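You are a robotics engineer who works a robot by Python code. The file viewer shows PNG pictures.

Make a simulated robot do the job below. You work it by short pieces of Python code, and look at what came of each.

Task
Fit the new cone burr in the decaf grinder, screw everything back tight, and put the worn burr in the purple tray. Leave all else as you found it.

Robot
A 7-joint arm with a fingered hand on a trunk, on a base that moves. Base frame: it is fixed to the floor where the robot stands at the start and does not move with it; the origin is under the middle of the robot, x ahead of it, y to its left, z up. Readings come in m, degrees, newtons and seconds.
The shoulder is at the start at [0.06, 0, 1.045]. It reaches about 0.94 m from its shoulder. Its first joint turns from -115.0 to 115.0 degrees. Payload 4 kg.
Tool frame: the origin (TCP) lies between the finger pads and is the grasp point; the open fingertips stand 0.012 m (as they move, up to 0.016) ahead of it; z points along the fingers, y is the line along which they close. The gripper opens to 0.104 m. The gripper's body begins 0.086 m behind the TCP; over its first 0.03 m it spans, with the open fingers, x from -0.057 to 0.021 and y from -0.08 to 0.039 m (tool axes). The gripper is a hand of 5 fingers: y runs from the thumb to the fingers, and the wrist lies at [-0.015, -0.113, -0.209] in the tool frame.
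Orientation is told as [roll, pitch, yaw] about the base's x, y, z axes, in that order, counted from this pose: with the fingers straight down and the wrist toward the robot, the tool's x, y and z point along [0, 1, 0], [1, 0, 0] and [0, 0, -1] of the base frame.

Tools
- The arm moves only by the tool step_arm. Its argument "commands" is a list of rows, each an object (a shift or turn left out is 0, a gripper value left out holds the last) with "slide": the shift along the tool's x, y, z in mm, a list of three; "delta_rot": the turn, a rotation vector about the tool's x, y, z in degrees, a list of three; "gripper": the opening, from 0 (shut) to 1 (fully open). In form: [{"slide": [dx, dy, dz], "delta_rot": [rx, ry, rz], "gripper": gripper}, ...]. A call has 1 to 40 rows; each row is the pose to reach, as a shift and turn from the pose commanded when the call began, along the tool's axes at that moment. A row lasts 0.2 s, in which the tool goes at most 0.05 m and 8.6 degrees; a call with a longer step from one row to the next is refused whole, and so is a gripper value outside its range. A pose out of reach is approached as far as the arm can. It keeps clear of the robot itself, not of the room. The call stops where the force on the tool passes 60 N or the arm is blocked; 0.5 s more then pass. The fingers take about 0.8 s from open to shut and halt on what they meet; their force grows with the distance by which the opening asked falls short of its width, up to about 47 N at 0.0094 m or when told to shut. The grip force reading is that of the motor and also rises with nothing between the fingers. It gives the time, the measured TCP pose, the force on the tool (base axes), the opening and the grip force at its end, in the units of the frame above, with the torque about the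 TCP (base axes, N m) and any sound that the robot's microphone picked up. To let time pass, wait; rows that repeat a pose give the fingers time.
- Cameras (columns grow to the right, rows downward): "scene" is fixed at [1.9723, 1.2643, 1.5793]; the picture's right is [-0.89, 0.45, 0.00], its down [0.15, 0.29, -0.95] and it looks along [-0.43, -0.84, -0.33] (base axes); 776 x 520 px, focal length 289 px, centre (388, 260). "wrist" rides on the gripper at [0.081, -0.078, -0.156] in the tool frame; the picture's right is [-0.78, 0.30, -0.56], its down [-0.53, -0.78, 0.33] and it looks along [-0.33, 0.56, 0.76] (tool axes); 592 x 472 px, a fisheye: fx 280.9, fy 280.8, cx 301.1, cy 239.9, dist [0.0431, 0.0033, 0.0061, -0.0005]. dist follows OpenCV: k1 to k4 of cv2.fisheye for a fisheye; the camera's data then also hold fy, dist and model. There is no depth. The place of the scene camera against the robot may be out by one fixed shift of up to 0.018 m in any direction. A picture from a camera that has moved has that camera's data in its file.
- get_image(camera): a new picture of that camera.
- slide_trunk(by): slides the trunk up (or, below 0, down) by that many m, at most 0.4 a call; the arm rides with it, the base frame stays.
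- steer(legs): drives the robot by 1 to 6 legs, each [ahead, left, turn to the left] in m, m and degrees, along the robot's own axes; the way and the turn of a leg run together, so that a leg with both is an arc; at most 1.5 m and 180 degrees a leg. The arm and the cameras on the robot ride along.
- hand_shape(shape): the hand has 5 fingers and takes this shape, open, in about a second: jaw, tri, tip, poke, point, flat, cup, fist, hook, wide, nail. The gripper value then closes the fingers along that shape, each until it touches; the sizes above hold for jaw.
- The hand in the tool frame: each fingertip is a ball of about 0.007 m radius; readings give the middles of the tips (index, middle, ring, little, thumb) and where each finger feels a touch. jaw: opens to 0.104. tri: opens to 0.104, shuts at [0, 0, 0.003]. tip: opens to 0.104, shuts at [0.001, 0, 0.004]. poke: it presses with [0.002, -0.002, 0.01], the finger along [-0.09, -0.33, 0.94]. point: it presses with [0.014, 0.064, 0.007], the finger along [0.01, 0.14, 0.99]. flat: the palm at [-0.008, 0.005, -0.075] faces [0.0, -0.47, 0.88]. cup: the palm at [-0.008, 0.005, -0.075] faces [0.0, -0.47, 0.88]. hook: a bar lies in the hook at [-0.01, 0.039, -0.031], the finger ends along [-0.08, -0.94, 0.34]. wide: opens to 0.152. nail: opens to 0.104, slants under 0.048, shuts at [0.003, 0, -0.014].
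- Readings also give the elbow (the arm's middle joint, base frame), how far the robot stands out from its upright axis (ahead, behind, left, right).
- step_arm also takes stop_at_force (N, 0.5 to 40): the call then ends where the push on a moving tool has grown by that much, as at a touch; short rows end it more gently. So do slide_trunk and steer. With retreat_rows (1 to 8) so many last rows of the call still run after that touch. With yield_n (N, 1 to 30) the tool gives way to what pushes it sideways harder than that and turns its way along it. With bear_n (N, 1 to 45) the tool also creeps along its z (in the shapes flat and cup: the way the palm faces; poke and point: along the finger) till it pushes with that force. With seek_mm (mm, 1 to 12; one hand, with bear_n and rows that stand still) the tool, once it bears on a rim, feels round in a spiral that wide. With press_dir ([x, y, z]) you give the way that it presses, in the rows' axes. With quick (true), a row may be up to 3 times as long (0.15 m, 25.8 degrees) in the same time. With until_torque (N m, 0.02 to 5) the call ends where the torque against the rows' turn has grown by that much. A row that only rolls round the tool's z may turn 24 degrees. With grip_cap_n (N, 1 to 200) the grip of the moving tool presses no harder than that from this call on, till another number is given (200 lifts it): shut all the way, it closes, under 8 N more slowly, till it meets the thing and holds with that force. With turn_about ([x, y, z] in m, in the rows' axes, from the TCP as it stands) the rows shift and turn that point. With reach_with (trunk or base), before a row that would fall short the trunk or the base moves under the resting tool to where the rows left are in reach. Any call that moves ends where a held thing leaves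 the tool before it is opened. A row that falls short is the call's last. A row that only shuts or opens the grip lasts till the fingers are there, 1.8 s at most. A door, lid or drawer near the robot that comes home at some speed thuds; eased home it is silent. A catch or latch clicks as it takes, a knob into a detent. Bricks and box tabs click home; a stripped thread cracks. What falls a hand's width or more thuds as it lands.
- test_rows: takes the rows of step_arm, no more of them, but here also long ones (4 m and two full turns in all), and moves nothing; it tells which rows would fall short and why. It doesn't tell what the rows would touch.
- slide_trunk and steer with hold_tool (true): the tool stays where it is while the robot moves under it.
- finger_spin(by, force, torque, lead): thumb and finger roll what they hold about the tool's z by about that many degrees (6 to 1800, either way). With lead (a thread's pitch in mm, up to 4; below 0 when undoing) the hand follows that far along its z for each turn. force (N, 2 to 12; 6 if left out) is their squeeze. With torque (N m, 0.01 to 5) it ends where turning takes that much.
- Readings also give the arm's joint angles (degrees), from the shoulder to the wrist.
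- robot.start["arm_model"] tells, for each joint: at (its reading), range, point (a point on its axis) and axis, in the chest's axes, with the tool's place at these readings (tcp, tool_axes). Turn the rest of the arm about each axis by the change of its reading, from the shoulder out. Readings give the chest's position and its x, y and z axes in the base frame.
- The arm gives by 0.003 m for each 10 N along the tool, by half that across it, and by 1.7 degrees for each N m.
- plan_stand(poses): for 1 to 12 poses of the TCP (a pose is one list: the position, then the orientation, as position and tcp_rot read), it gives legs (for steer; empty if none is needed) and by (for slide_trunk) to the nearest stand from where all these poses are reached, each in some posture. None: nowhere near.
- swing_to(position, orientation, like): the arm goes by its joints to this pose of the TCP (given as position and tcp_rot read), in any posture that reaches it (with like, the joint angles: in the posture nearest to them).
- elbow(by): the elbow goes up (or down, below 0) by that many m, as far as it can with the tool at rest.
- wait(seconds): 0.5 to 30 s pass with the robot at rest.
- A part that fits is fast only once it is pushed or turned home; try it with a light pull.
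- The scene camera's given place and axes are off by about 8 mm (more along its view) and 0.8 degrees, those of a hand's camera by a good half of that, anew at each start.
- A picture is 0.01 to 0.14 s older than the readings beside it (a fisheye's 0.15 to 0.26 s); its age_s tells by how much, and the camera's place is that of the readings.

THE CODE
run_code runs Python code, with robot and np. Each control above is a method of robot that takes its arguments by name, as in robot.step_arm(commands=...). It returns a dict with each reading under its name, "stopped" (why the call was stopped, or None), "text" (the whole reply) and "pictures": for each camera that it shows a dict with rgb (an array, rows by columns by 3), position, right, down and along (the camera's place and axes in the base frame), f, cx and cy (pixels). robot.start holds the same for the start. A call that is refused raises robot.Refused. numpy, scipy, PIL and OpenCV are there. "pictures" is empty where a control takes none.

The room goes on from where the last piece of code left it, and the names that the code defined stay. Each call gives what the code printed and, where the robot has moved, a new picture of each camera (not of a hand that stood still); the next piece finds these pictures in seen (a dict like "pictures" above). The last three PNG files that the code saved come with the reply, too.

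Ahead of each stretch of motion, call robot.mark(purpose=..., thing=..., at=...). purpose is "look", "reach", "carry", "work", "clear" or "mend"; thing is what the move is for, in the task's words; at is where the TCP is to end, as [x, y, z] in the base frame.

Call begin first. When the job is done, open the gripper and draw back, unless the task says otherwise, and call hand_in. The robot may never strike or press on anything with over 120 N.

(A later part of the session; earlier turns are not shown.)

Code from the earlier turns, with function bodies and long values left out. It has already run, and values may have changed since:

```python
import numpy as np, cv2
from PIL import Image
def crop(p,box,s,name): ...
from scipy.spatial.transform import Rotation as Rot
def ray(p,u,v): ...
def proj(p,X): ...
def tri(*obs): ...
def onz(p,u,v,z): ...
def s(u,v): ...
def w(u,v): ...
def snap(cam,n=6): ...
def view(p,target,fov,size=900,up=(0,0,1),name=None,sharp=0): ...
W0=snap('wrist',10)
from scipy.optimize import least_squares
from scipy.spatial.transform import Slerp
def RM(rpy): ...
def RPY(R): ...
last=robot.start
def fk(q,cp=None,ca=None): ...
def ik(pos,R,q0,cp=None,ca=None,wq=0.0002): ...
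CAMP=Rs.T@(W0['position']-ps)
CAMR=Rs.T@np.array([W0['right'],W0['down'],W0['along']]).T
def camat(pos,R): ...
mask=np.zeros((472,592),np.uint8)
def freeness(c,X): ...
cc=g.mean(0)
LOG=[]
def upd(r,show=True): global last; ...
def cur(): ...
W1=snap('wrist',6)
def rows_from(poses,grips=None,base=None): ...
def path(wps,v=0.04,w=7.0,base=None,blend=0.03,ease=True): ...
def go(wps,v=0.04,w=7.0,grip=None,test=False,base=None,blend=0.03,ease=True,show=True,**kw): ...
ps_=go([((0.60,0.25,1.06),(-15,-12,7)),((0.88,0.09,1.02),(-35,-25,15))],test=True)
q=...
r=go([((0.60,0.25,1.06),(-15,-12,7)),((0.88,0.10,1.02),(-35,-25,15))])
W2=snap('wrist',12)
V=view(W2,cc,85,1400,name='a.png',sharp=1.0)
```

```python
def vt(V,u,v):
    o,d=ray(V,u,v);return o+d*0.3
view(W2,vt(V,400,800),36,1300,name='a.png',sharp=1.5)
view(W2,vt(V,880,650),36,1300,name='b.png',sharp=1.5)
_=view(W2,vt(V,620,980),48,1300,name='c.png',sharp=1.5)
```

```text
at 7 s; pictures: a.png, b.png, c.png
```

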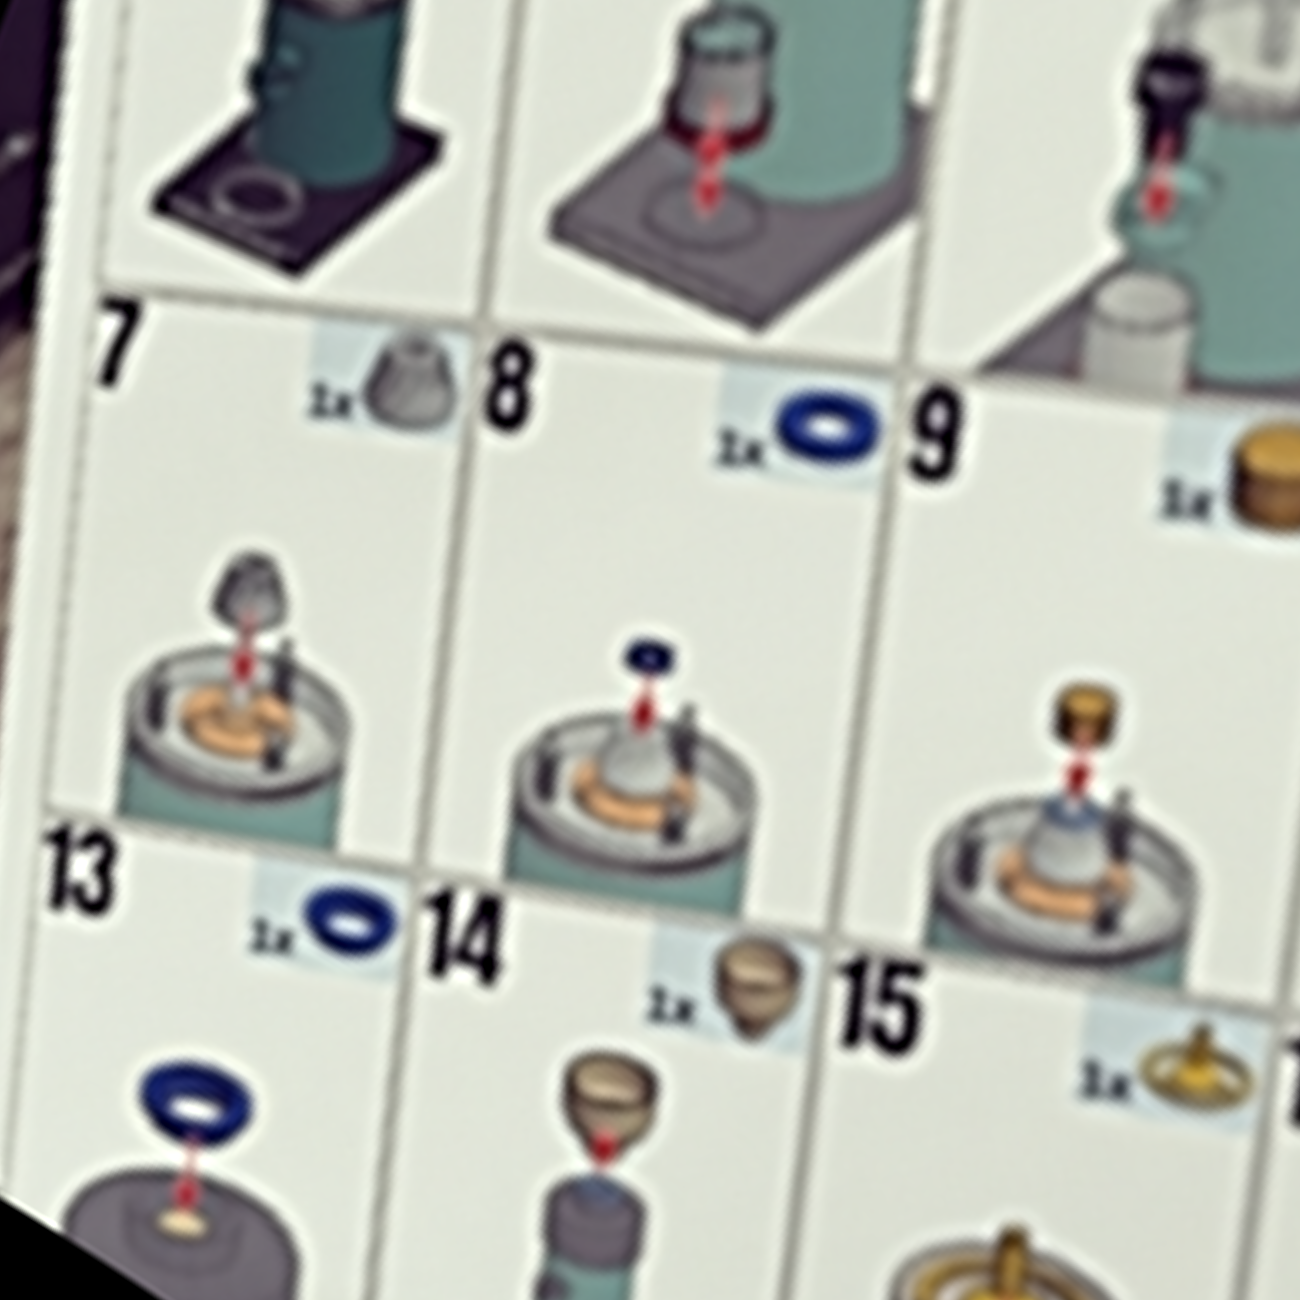

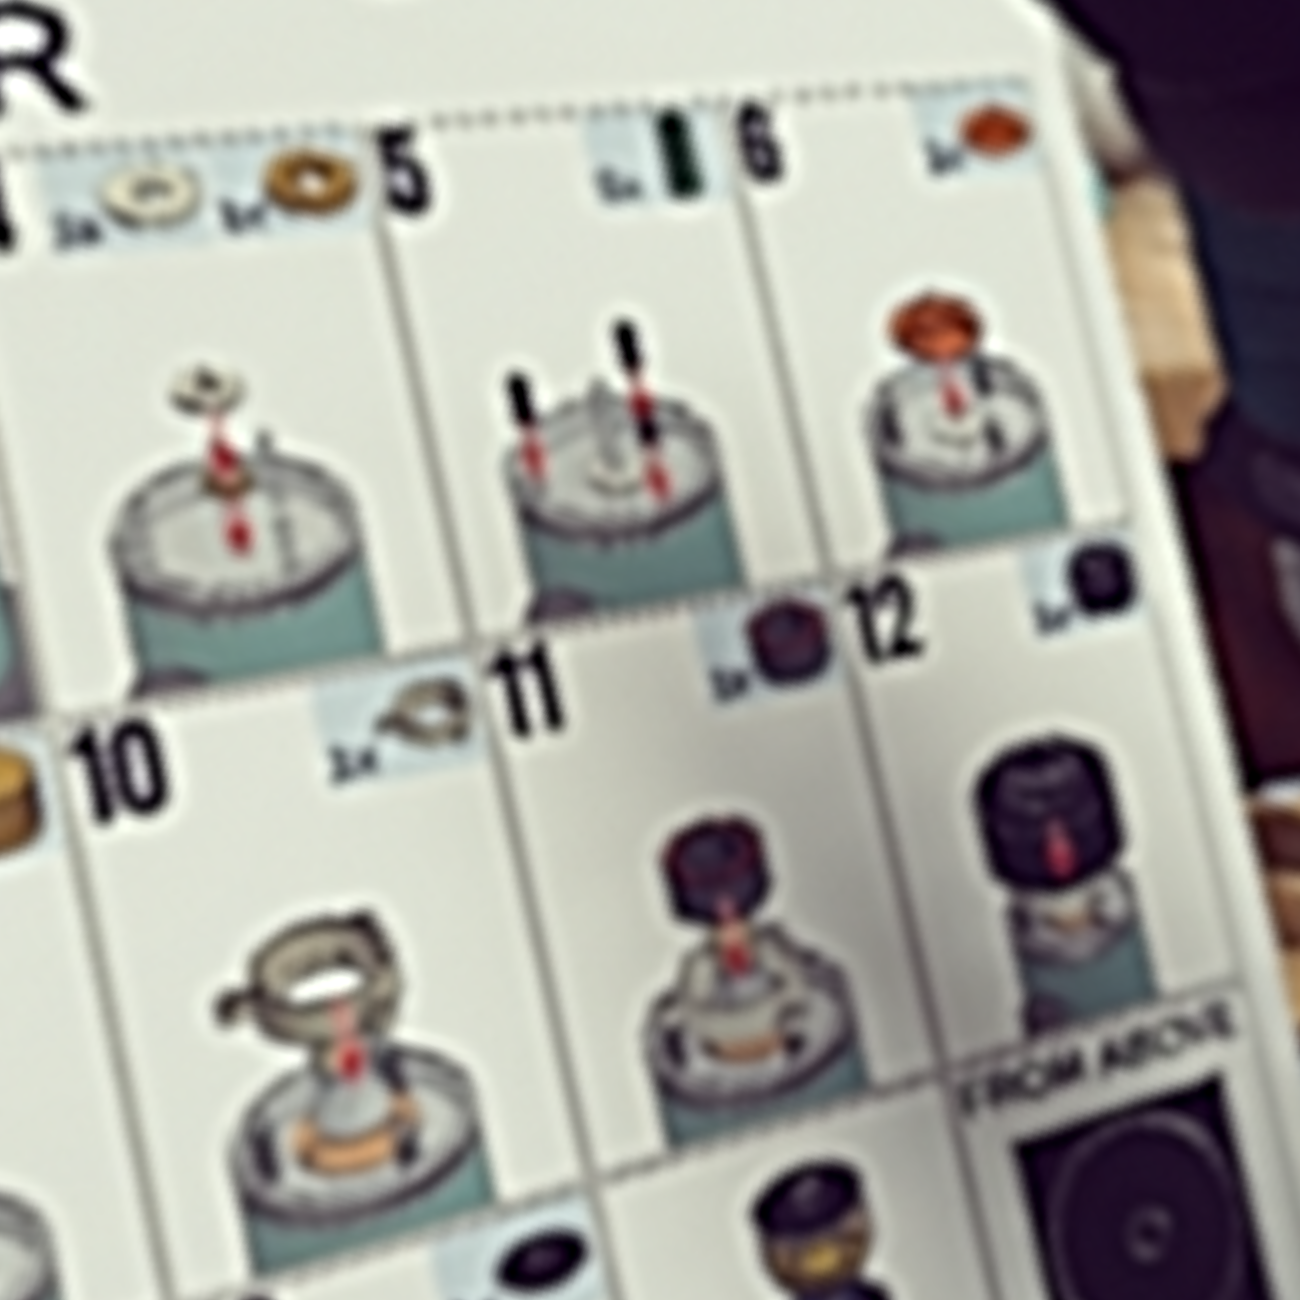

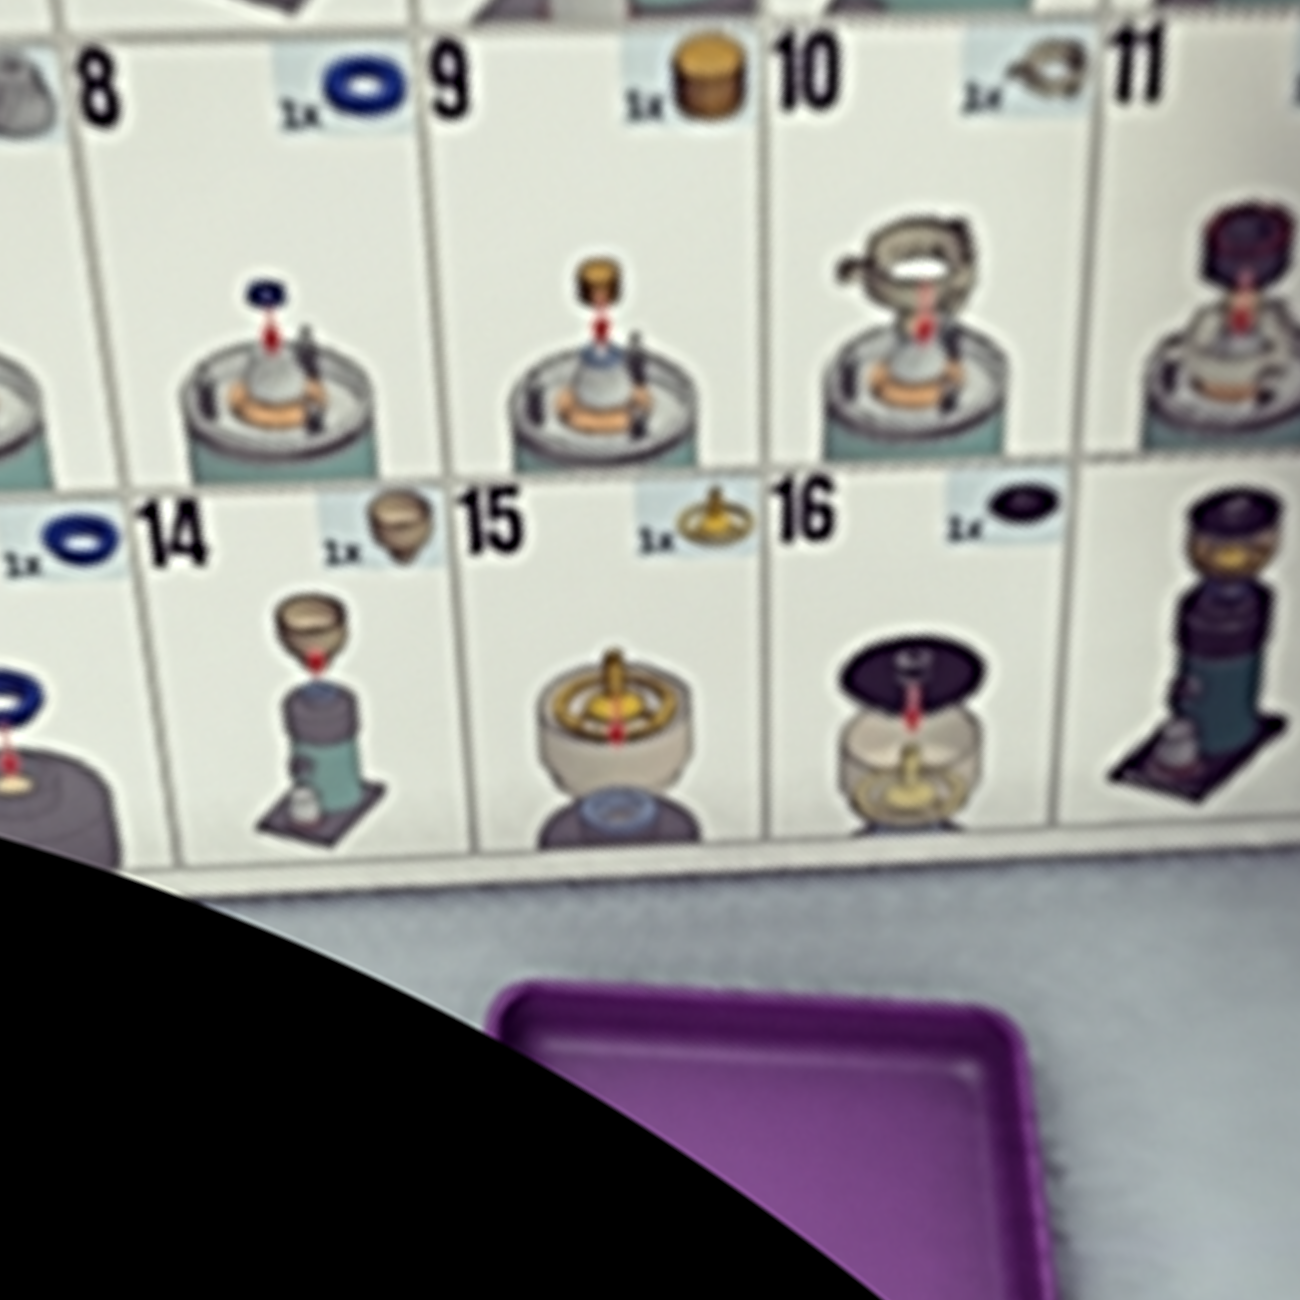

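```python
G=np.array([0.76,-0.10,1.0])
Va=view(W0,G,24,800,sharp=1);Vb=view(W1,G,28,800,sharp=1)
def mosaic(Vs,name):
    Image.fromarray(np.concatenate([v['rgb'] if isinstance(v,dict) else v for v in Vs],1)).save(name)
mosaic([Va,Vb],'a.png')
Vc=view(W1,(0.66,0.15,0.77),45,1100,sharp=1,name='b.png')
```

```text
at 7 s; pictures: a.png, b.png
```

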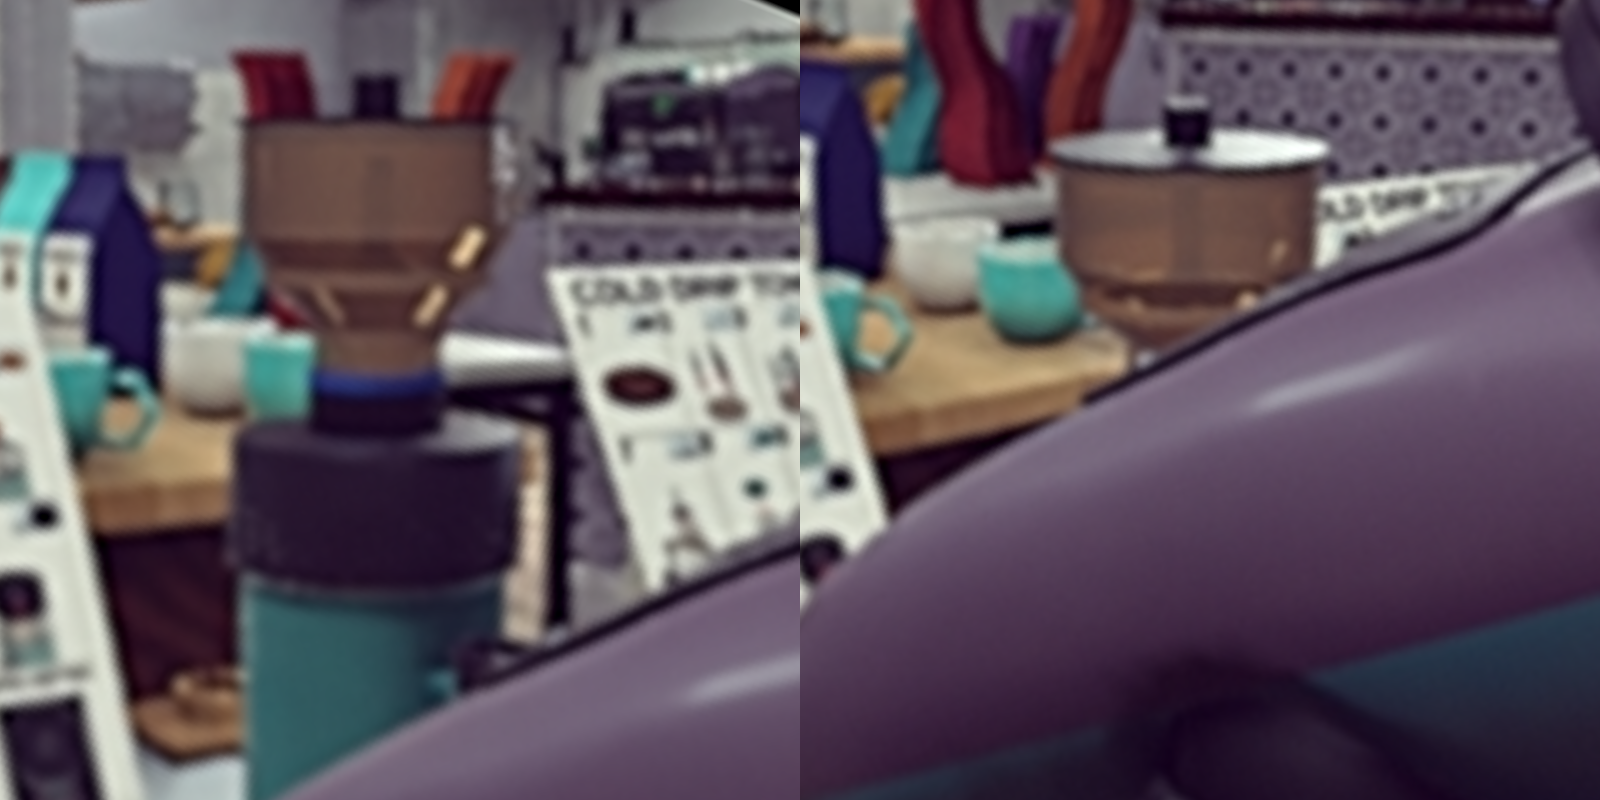

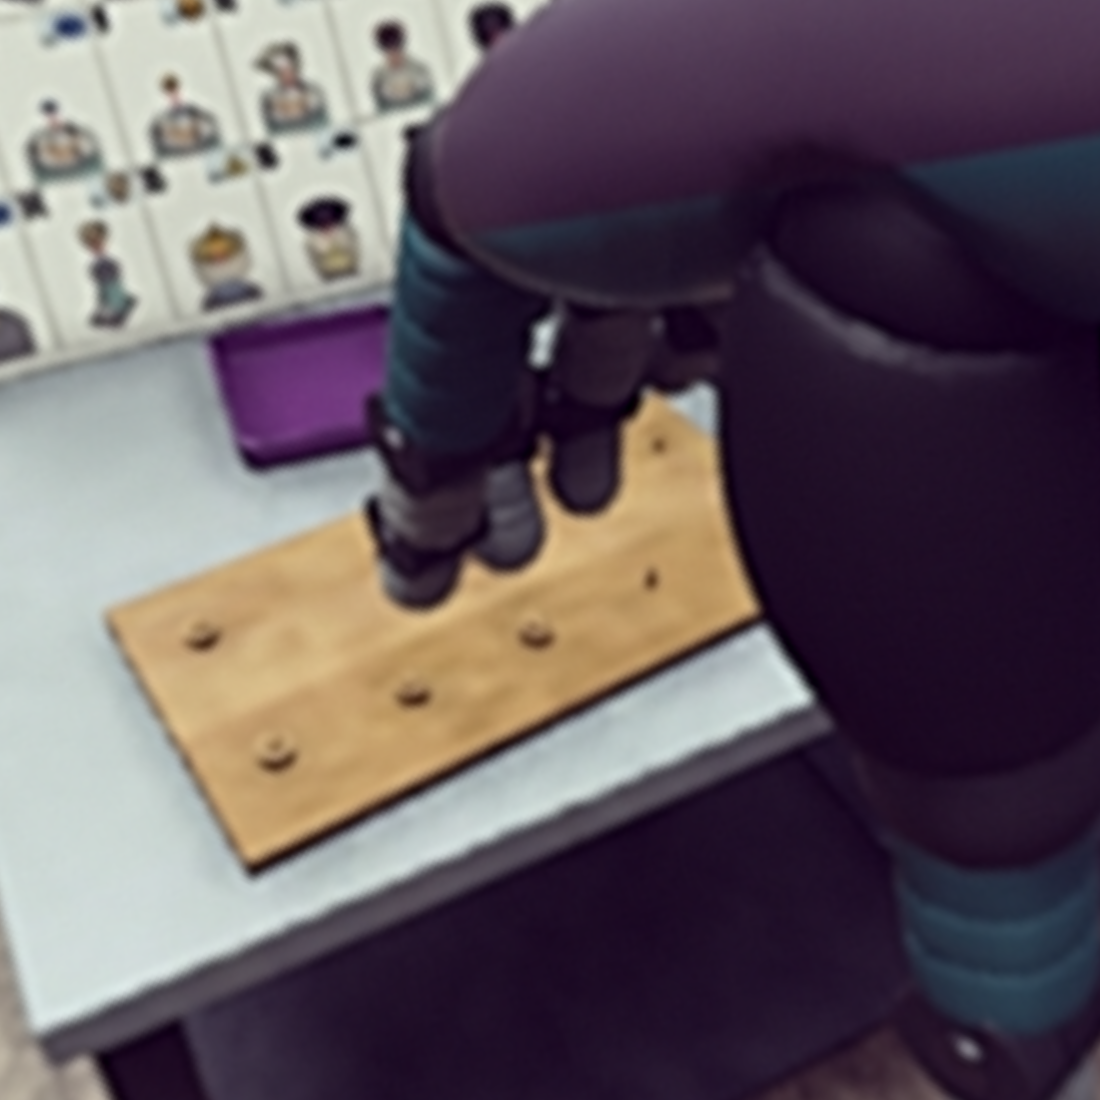

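```python
X,e=tri((Va,374,122),(Vb,388,149));print(X,e);print(tri((Va,376,76),(Vb,387,100)))
def ataxis(V,u,v,c):
    o,d=ray(V,u,v);t=((np.array(c[:2])-o[:2])@d[:2])/(d[:2]@d[:2]);p=o+t*d
    return round(float(np.linalg.norm(p[:2]-c[:2])),4),round(float(p[2]),4)
for nm,u,v in [('lidL',240,122),('lidR',507,122),('hopL',247,230),('hopR',503,230),('neckL',325,345),('neckR',435,345),('gaskL',312,378),('gaskR',444,378),('bossL',312,422),('colL',236,435),('colR',520,435),('colbL',233,565),('colbR',518,570),('bodyL',244,620),('bodyR',503,620)]:
    print(nm,ataxis(Va,u,v,X))
for u,v in [(203,637),(277,755),(412,696),(536,634),(652,583),(658,445),(106,612),(250,866),(760,610),(652,392)]: print((u,v),onz(Vc,u,v,0.773))
view(W2,(0.76,-0.1,0.95),70,900,name='a.png');
```

```text
[ 0.7409 -0.0709  1.1193] [0.001, 0.001]
(array([ 0.7495, -0.0792,  1.1384]), [0.0012, 0.0012])
lidL (0.0552, 1.1186)
lidR (0.0534, 1.1186)
hopL (0.0528, 1.0749)
hopR (0.0521, 1.0749)
neckL (0.0212, 1.0274)
neckR (0.0244, 1.0274)
gaskL (0.0266, 1.0137)
gaskR (0.0281, 1.0136)
bossL (0.0267, 0.9953)
colL (0.0582, 0.9904)
colR (0.0597, 0.9902)
colbL (0.0601, 0.9356)
colbR (0.0594, 0.9331)
bodyL (0.0558, 0.9119)
bodyR (0.0533, 0.9115)
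(203, 637) [0.7008 0.312  0.773 ]
(277, 755) [0.6212 0.3156 0.773 ]
(412, 696) [0.6164 0.2538 0.773 ]
(536, 634) [0.6156 0.1894 0.773 ]
(652, 583) [0.6111 0.1263 0.773 ]
(658, 445) [0.6907 0.0584 0.773 ]
(106, 612) [0.7411 0.3414 0.773 ]
(250, 866) [0.5788 0.3484 0.773 ]
(760, 610) [0.5685 0.0972 0.773 ]
(652, 392) [0.7295 0.0313 0.773 ]
at 7 s; pictures: a.png
```

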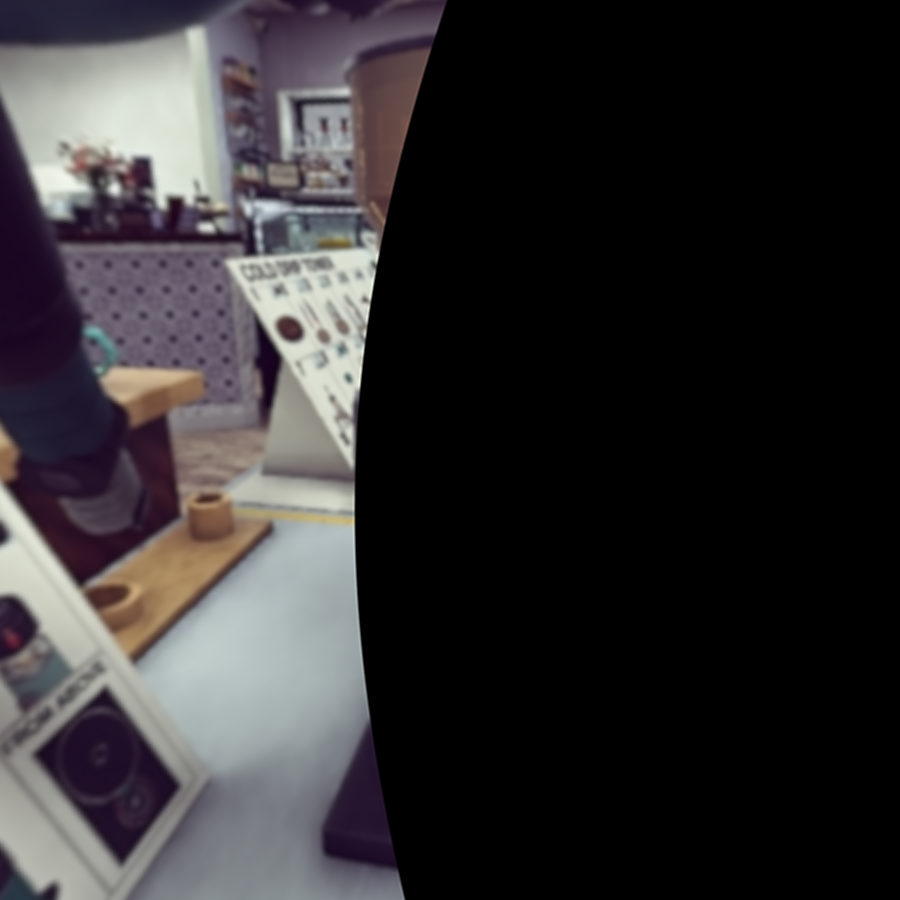

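```python
robot.mark(purpose='reach',thing='hopper of the decaf grinder',at=[0.745,-0.075,1.23])
r=go([((0.83,0.08,1.21),(-12,-10,-5)),((0.745,-0.075,1.24),(0,0,-35))],blend=0.06)
r=upd(robot.hand_shape(shape='wide'));print(r['fingertips'])
W3=snap('wrist',8)
V3=view(W3,(0.85,-0.1,0.8),110,1300,up=(1,0,0),name='a.png',sharp=1)
```

```text
stopped: None | clock=10.7 position=[0.743, -0.0744, 1.2386] tcp_rot=[0.3, 0.1, -35.1] force=[-0.5, 0.6, 0.2] moment=[-0.04, 0.0, 0.0] opening=0.1036 gripper_force=0.0 joint angles=[17.7, 17.3, 19.1, 78.7, 149.4, -56.2, -135.0]
  extra: {"joints allow a turn about the tool's z of": [80.0, -30.0]}
stopped: None | clock=11.6 position=[0.7434, -0.0754, 1.2391] tcp_rot=[0.3, 0.1, -35.1] force=[-0.3, -0.3, 0.1] moment=[0.0, 0.02, -0.01] opening=0.1509 gripper_force=0.0 joint angles=[17.9, 17.1, 19.2, 78.7, 149.6, -56.2, -135.3]
[[0.0063, 0.0825, -0.0139], [-0.0109, 0.0823, -0.0131], [-0.0274, 0.0821, -0.0151], [-0.0437, 0.0731, -0.033], [-0.0002, -0.0836, -0.0133]]
at 12 s; pictures: scene, wrist, a.png
```

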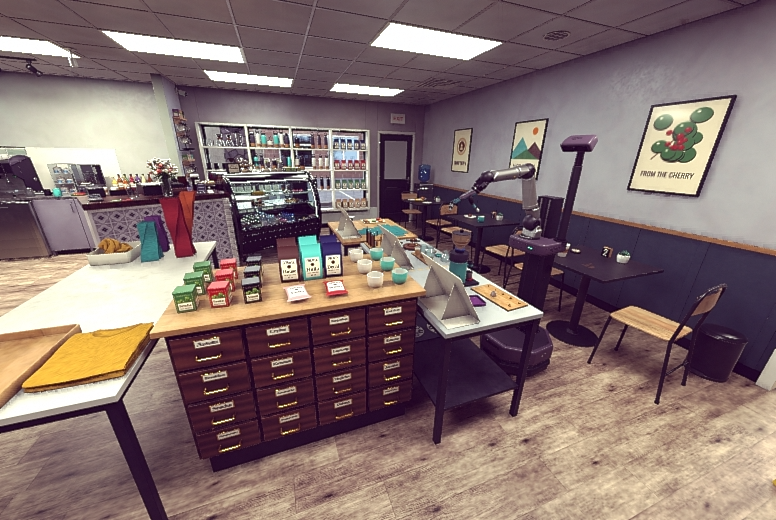

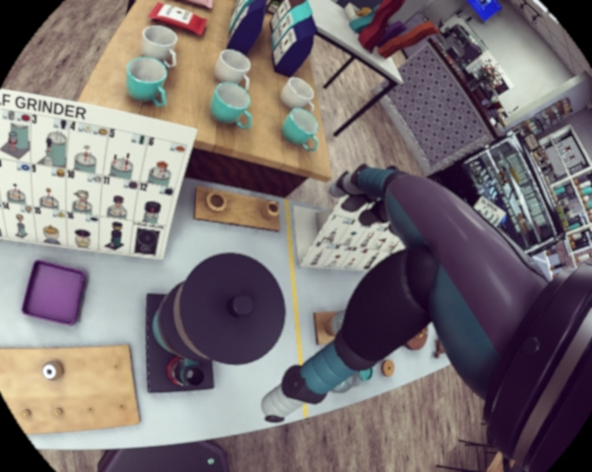

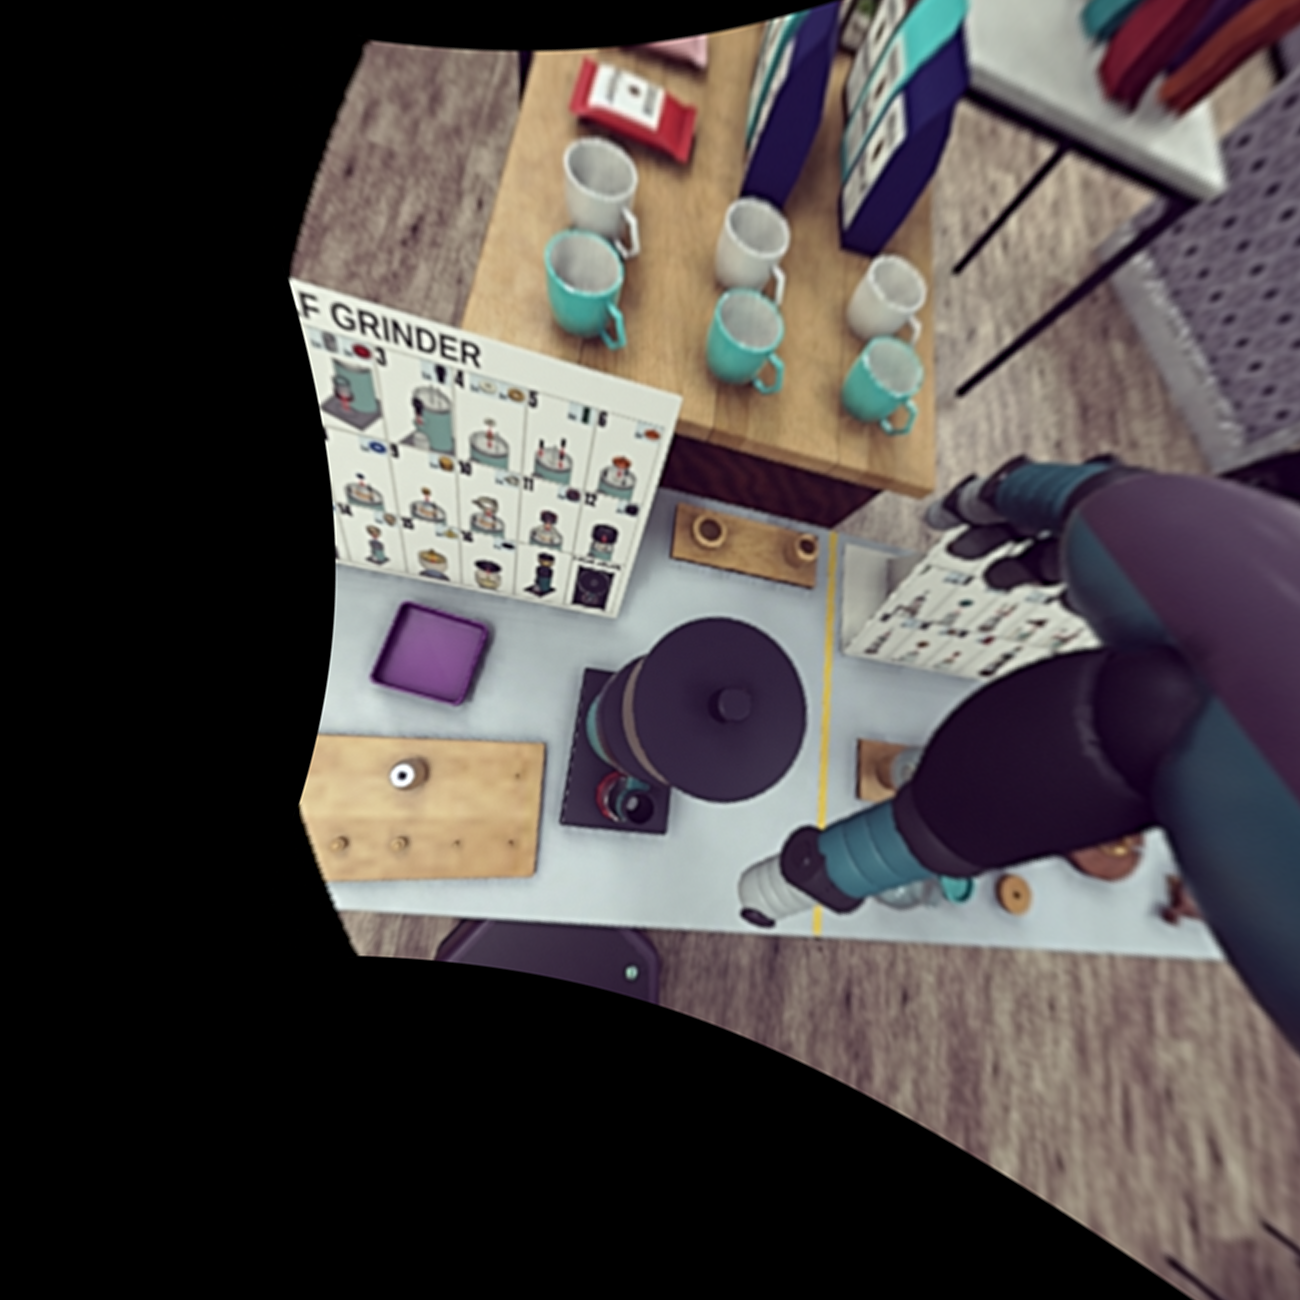

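```python
def ortho(p,c,half,z,size=1000,name=None,sharp=1,grid=None,gain=1,gamma=1):
    uu,vv=np.meshgrid(np.arange(size),np.arange(size));sc=2*half/size
    X=np.stack([c[0]-(vv-size/2)*sc,c[1]-(uu-size/2)*sc,np.full(uu.shape,float(z))],-1)
    m=proj(p,X).astype(np.float32);src=p.get('fl',p['rgb'].astype(np.float32))
    if sharp: src=src+sharp*(src-cv2.GaussianBlur(src,(0,0),1.3))
    im=cv2.remap(src,m[...,0],m[...,1],cv2.INTER_CUBIC)
    im=np.clip(255*np.clip(im*gain/255,0,1)**gamma,0,255).astype(np.uint8).copy()
    if grid:
        for k in np.arange(np.ceil((c[0]-half)/grid),np.floor((c[0]+half)/grid)+1):
            v=int(round(size/2-(k*grid-c[0])/sc));im[np.clip(v,0,size-1),::4]=(255,255,0);cv2.putText(im,f'{k*grid:.3f}',(2,v-2),0,0.45,(255,0,0),1)
        for k in np.arange(np.ceil((c[1]-half)/grid),np.floor((c[1]+half)/grid)+1):
            u=int(round(size/2-(k*grid-c[1])/sc));im[::4,np.clip(u,0,size-1)]=(255,255,0);cv2.putText(im,f'{k*grid:.3f}',(u+2,12),0,0.45,(255,0,0),1)
    if name: Image.fromarray(im).save(name)
    return im
Vl=view(W3,(0.745,-0.075,1.12),32,900,up=(1,0,0),sharp=1)
Image.fromarray((255*(Vl['rgb']/255.)**0.6).astype(np.uint8)).save('b.png')
print('bFR',tri((V3,546,743),(Vc,652,392)))
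print('peg',tri((V3,400,845),(Vc,536,636)),tri((V3,338,845),(Vc,412,698)))
print('cardBR',tri((V3,616,617),(V,1152,1019)))
print('lid',tri((V3,721,710),(Va,374,122),(Vb,388,149)));print('knob',tri((V3,734,704),(Va,376,76),(Vb,387,100)))
_=ortho(W3,(0.82,0.0),0.42,0.762,1200,'a.png',grid=0.1)
```

```text
bFR (array([0.7259, 0.0336, 0.776 ]), [0.0006, 0.0006])
peg (array([0.6092, 0.1938, 0.7799]), [0.0, 0.0]) (array([0.6113, 0.2577, 0.7793]), [0.0012, 0.0012])
cardBR (array([ 0.9009, -0.0593,  0.7603]), [0.0041, 0.0041])
lid (array([ 0.7459, -0.075 ,  1.1189]), [0.0008, 0.0008, 0.0015])
knob (array([ 0.7478, -0.0765,  1.1383]), [0.0016, 0.0008, 0.0019])
at 12 s; pictures: b.png, a.png
```

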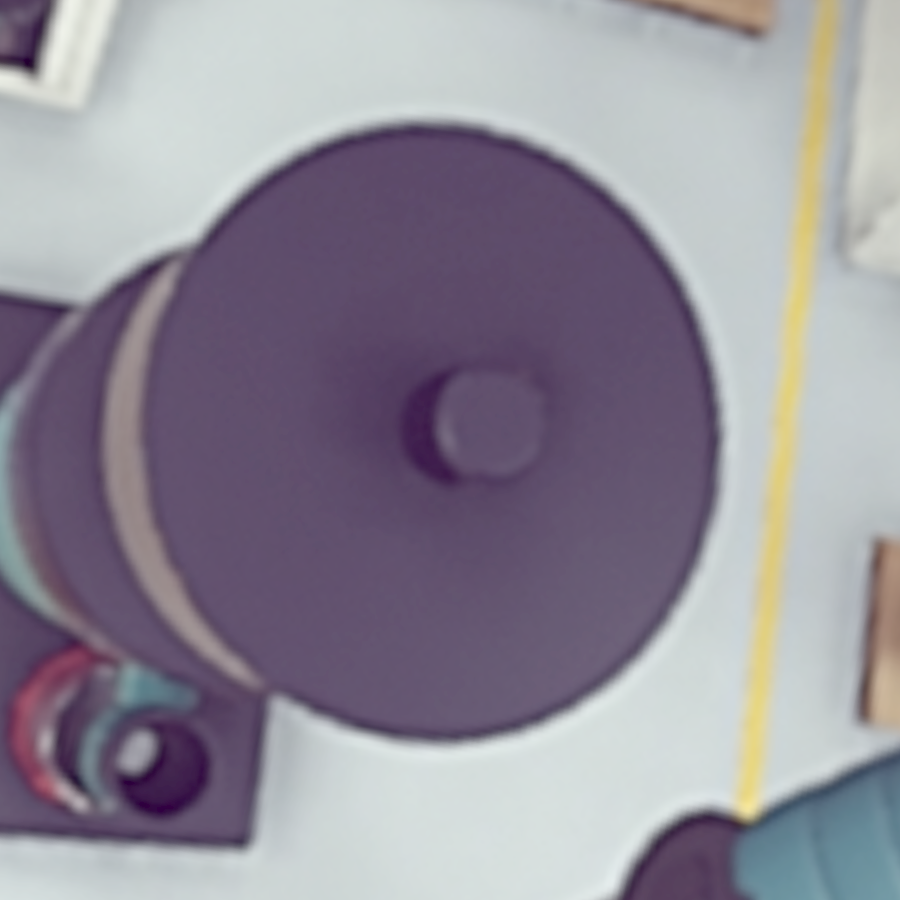

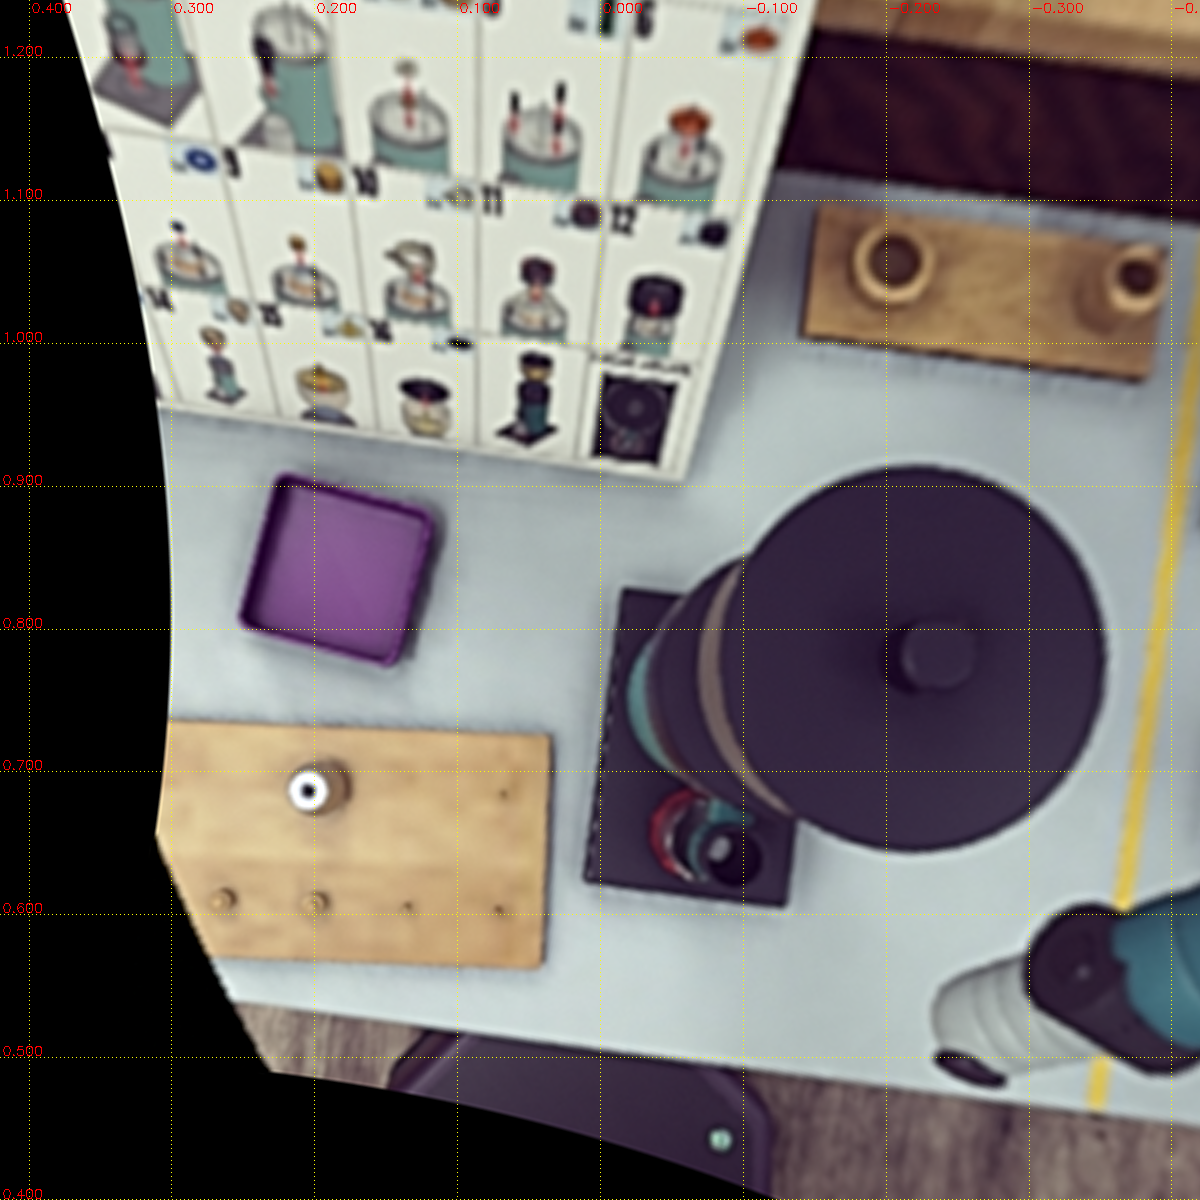

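```python
CAMP0=CAMP.copy();U_,_,Vt_=np.linalg.svd(CAMR);CAMR0=U_@Vt_
def toolpose(p):
    M=np.array([p['right'],p['down'],p['along']]).T;U,_,Vt=np.linalg.svd(M);M=U@Vt
    R=M@CAMR0.T;return np.array(p['position'])-R@CAMP0,R
def camdirs(uv):
    k=W0['dist'];xd=(uv[:,0]-W0['cx'])/W0['f'];yd=(uv[:,1]-W0['cy'])/W0['fy'];td=np.hypot(xd,yd);t=td.copy()
    for _ in range(30): t=td/(1+k[0]*t**2+k[1]*t**4+k[2]*t**6+k[3]*t**8)
    s=np.sin(t)/np.maximum(td,1e-9);return np.c_[xd*s,yd*s,np.cos(t)]
hm=mask.copy()
cv2.fillPoly(hm,[np.array([(325,185),(360,160),(400,165),(400,400),(300,425),(255,420),(260,385),(330,330)])],1)
hm=cv2.dilate(hm,np.ones((9,9),np.uint8))
sift=cv2.SIFT_create(contrastThreshold=0.015)
def feats(p):
    if 'kp' in p: return p['kp'],p['des']
    gimg=cv2.cvtColor(p['rgb'],cv2.COLOR_RGB2GRAY);g2=cv2.resize(gimg,None,fx=2,fy=2,interpolation=cv2.INTER_CUBIC)
    k,d=sift.detectAndCompute(g2,cv2.resize((1-hm)*255,None,fx=2,fy=2,interpolation=cv2.INTER_NEAREST))
    uv=(np.array([x.pt for x in k])-0.25+0.5)/2-0.5
    d=np.sqrt(d/(d.sum(1,keepdims=True)+1e-9))
    p['kp'],p['des']=uv,d;return uv,d
def campose(p,x):
    t,R=toolpose(p);return t+R@(CAMP0+x[:3]),R@CAMR0@Rot.from_rotvec(x[3:6]).as_matrix()
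def epi(ca,cb,da,db):
    a=da@ca[1].T;b=db@cb[1].T;t=cb[0]-ca[0];t=t/np.linalg.norm(t)
    na=np.cross(t,a);nb=np.cross(t,b)
    return (na*b).sum(1)/np.sqrt((na**2).sum(1)+(nb**2).sum(1))
def match(a,b,x,gate=0.02):
    ua,fa=feats(a);ub,fb=feats(b)
    m=cv2.BFMatcher().knnMatch(fa,fb,k=2);m=[i for i,j in m if i.distance<0.8*j.distance]
    if len(m)<5: return np.zeros((0,3)),np.zeros((0,3))
    da=camdirs(ua[[i.queryIdx for i in m]]);db=camdirs(ub[[i.trainIdx for i in m]])
    ok=np.abs(epi(campose(a,x),campose(b,x),da,db))<gate
    return da[ok],db[ok]
def calib(views,x0=np.zeros(6),gate=0.02,minb=0.04):
    Ms=[]
    for i in range(len(views)):
        for j in range(i):
            if np.linalg.norm(views[i]['position']-views[j]['position'])<minb: continue
            da,db=match(views[i],views[j],x0,gate)
            if len(da)>=8: Ms.append((i,j,da[:250],db[:250]))
    print([(i,j,len(a)) for i,j,a,b in Ms])
    nV=len(views);tp=[toolpose(v) for v in views]
    def res(x):
        C=[]
        for i in range(nV):
            t,R=tp[i];e=x[6+6*i:12+6*i];R=Rot.from_rotvec(e[3:]).as_matrix()@R
            C.append((t+e[:3]+R@(CAMP0+x[:3]),R@CAMR0@Rot.from_rotvec(x[3:6]).as_matrix()))
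        r=np.concatenate([epi(C[i],C[j],a,b) for i,j,a,b in Ms])/0.0015
        r=np.sign(r)*np.sqrt(np.log1p(r**2))
        e=x[6:].reshape(-1,6)
        return np.r_[r,x[:3]/0.003,x[3:6]/0.006,(e[:,:3]/0.0005).ravel(),(e[:,3:]/0.0012).ravel()]
    s=least_squares(res,np.r_[x0,np.zeros(6*nV)],x_scale=0.001)
    cov=np.linalg.inv(s.jac.T@s.jac)
    print('mm',s.x[:3]*1000,'deg',np.degrees(s.x[3:6]),'sd',np.sqrt(np.diag(cov))[:3]*1000,np.degrees(np.sqrt(np.diag(cov))[3:6]),'med',np.median(np.abs(s.fun[:-6-6*nV])))
    return s.x
VIEWS=[W0,W1,W2,W3]
xs=calib(VIEWS);print(xs[6:].reshape(-1,6)*[1000,1000,1000,57.3,57.3,57.3])
```

```text
[(1, 0, 250), (2, 0, 93), (2, 1, 115), (3, 0, 135), (3, 1, 192), (3, 2, 235)]
mm [-5.7552 -5.3169  7.5725] deg [ 0.0678  0.1181 -0.2906] sd [1.8192 1.1981 1.6636] [0.0805 0.0709 0.0776] med 0.23855732380730238
[[ 0.0036  0.0321  0.2062 -0.034  -0.0245 -0.01  ]
 [ 0.086   0.0149 -0.0239 -0.0393  0.0129  0.0912]
 [ 0.4644 -0.1266 -0.2746  0.087   0.0119 -0.003 ]
 [-0.5539  0.0795  0.0923 -0.0179 -0.006  -0.026 ]]
at 12 s; pictures: none, as the robot has not moved
```

```python
HE=xs[:6].copy()
def fix(p,x=None):
    x=HE if x is None else x
    q=dict(p);o,M=campose(p,x);q['position']=o;q['right'],q['down'],q['along']=M.T;return q
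def tipsov(p,tips,box,s,xs_):
    t,R=toolpose(p)
    im=np.array(Image.fromarray((255*(p['rgb']/255.)**0.7).astype(np.uint8)).crop(box).resize(((box[2]-box[0])*s,(box[3]-box[1])*s),Image.BICUBIC))
    for x,col in xs_:
        q=fix(p,x)
        for tp in tips:
            X=t+R@np.array(tp);m=proj(q,X);rr=0.007/np.linalg.norm(X-q['position'])*281
            cv2.circle(im,(int((m[0]-box[0]+.5)*s),int((m[1]-box[1]+.5)*s)),int(rr*s),col,1)
    return im
XS=[(np.zeros(6),(255,0,0)),(HE,(0,255,0))]
a=np.concatenate([tipsov(W1,robot.start['fingertips'],(300,170,410,260),6,XS),tipsov(W1,robot.start['fingertips'],(245,325,355,415),6,XS)],0)
b=np.concatenate([tipsov(W3,last['fingertips'],(310,150,420,240),6,XS),tipsov(W3,last['fingertips'],(245,345,355,435),6,XS)],0)
mosaic([a,b],'a.png')
```

```text
at 12 s; pictures: a.png
```

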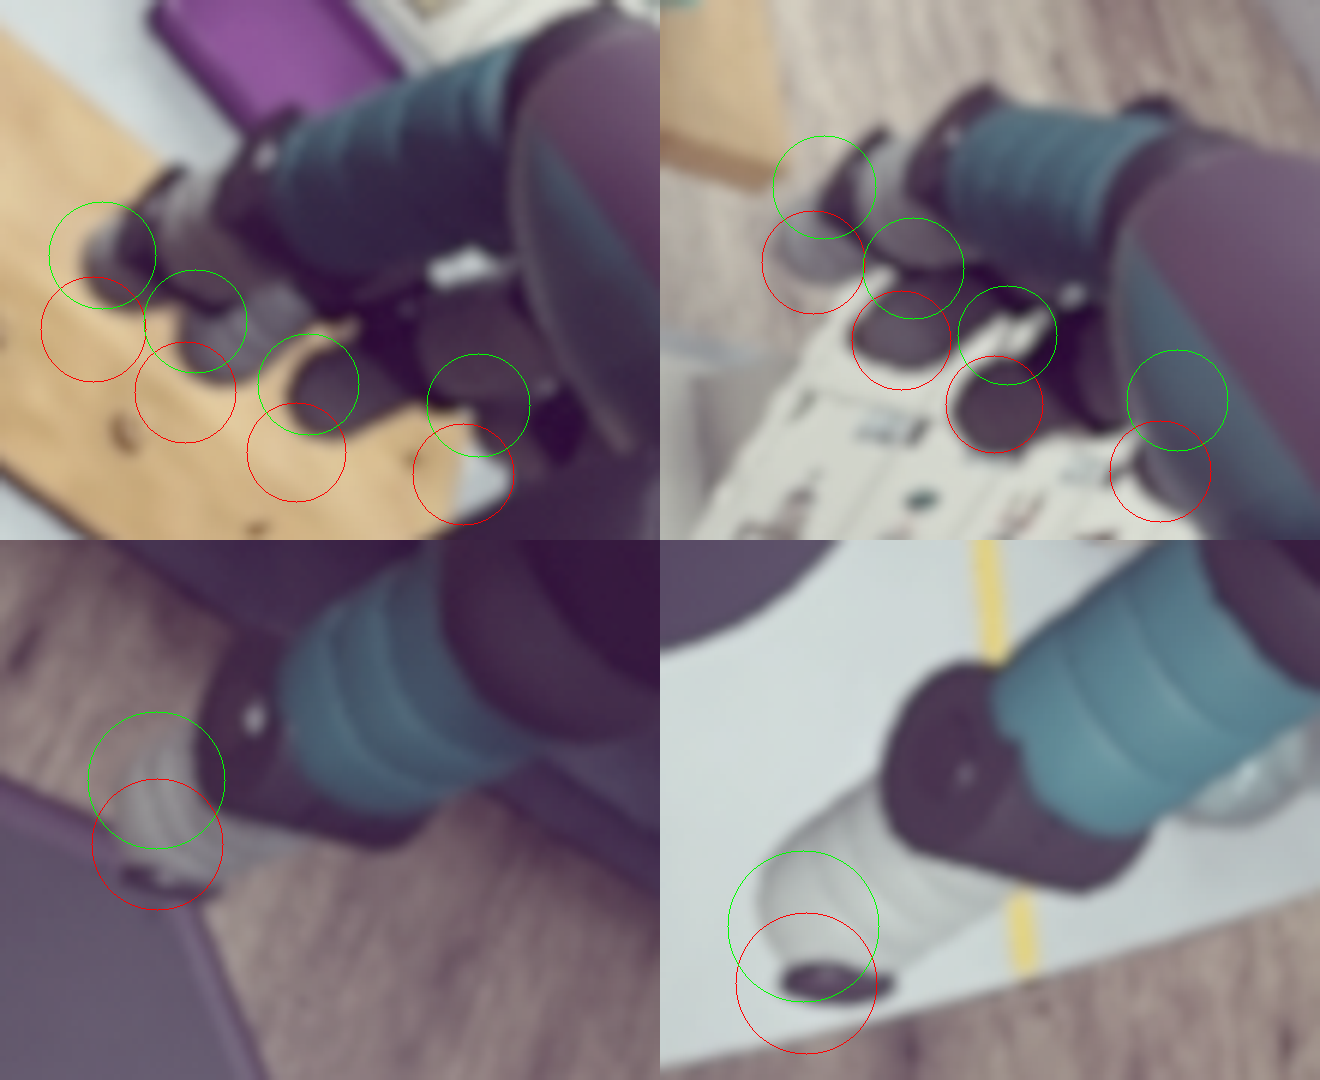

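```python
def edgefit(p,c,z,r0,angs,band=0.004,sign=0,chan=None,fitr=True,iters=2):
    src=p.get('fl',p['rgb'].astype(np.float32));gi=src.mean(2) if chan is None else (src@np.array(chan,np.float32))
    gi=gi.astype(np.float32);c=np.array(c[:2],float);r=r0
    for it in range(iters):
        rs=r+np.linspace(-band,band,81);pts=[]
        for a in np.radians(angs):
            X=np.c_[c[0]+rs*np.cos(a),c[1]+rs*np.sin(a),np.full(81,z)];m=proj(p,X).astype(np.float32)
            pr=cv2.remap(gi,m[None,:,0],m[None,:,1],cv2.INTER_CUBIC)[0]
            d=np.gradient(cv2.GaussianBlur(pr[None],(0,0),3)[0]);d=np.abs(d) if sign==0 else sign*d
            k=np.argmax(d[3:-3])+3;pts.append(X[k,:2])
        pts=np.array(pts)
        if fitr:
            s=least_squares(lambda x:np.linalg.norm(pts-x[:2],axis=1)-x[2],[*c,r],loss='soft_l1',f_scale=0.0003);c=s.x[:2];r=s.x[2]
        else:
            s=least_squares(lambda x:np.linalg.norm(pts-x[:2],axis=1)-r,c,loss='soft_l1',f_scale=0.0003);c=s.x
    return c,round(r,5),round(float(np.median(np.abs(s.fun))),5)
for k in (0,0.5,1):
    x=HE*k
    def rp(Vv,Wp,u,v):
        o,d=ray(Vv,u,v);m=proj(Wp,o+d);return (fix(Wp,x),m[0],m[1])
    X,e=tri(rp(V3,W3,721,710),rp(Va,W0,374,122),rp(Vb,W1,388,149))
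    print(k,X,e,edgefit(fix(W3,x),X,X[2],0.055,np.r_[-180:30:5,60:150:5]))
G=np.array([0.746,-0.075])
def sweep(z,q0,dz=0,y0=-10):
    cp=np.array(last['chest position'])+[0,0,dz]
    q,e=ik([*G,z],RM((0,0,y0)),q0,cp);out={y0:(q,e)}
    for sg in (1,-1):
        qq=q
        for y in range(y0+sg*10,y0+sg*171,sg*10):
            qq,e=ik([*G,z],RM((0,0,y)),qq,cp)
            if e>0.01: break
            out[y]=(qq,e)
    ks=sorted(out);print(z,dz,'range',ks[0],ks[-1]);
    for k in ks[::4]: print('   ',k,out[k][0].round())
sweep(0.97,[0,30,0,90,0,30,0]);sweep(0.97,[0,30,0,90,0,30,0],-0.1);sweep(0.97,[0,30,0,90,0,-30,0],0.2)
```

```text
0 [ 0.7459 -0.075   1.1189] [0.0008, 0.0008, 0.0015] (array([ 0.7488, -0.0757]), np.float64(0.05911), 0.00018)
0.5 [ 0.7423 -0.0754  1.1164] [0.0003, 0.0011, 0.0013] (array([ 0.7448, -0.0766]), np.float64(0.05893), 0.00015)
1 [ 0.7386 -0.0759  1.1139] [0.0002, 0.0014, 0.0012] (array([ 0.741 , -0.0774]), np.float64(0.05879), 0.00024)
0.97 0 range -180 160
    -180 [ -4.  73. -36.  33.  25. 115. 164.]
    -140 [-23.  74. -61.  51.  27.  98. 120.]
    -100 [-36.  66. -61.  73.  18.  66.  89.]
    -60 [-37.  53. -53.  92.  12.  31.  55.]
    -20 [ -7.  36. -17. 101.   4.   8.  12.]
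    20 [ 42.  44.  37.  95.  -6.  17. -35.]
    60 [ 51.  61.  55.  78. -12.  48. -72.]
    100 [  41.   71.   58.   56.  -18.   82. -102.]
    140 [  27.   77.   57.   36.  -29.  109. -134.]
0.97 -0.1 range -150 130
    -150 [-15.  64. -49.  40.  16. 113. 131.]
    -110 [-28.  54. -49.  63.   1.  83. 100.]
    -70 [-33.  40. -45.  84.  -9.  50.  73.]
    -30 [-16.  28. -26.  96.  -8.  25.  33.]
    10 [ 29.  28.  19.  94.  12.  26. -33.]
    50 [ 43.  41.  38.  79.  13.  51. -73.]
    90 [ 38.  55.  42.  57.   3.  82. -99.]
    130 [  25.   66.   42.   34.   -9.  113. -128.]
0.97 0.2 range -180 160
    -180 [ -3.  99. -60.  19.  55. 108. 166.]
    -140 [-21.  96. -66.  42.  44.  89. 126.]
    -100 [-35.  93. -65.  67.  41.  58.  90.]
    -60 [-36.  82. -51.  86.  43.  19.  46.]
    -20 [ -1.  64. -10.  94.  13. -13.   6.]
    20 [ 37.  70.  30.  89. -35.  -1. -17.]
    60 [ 52.  90.  61.  72. -41.  40. -68.]
    100 [  40.   96.   67.   48.  -41.   75. -105.]
    140 [  23.   99.   64.   24.  -47.  101. -142.]
at 12 s; pictures: none, as the robot has not moved
```

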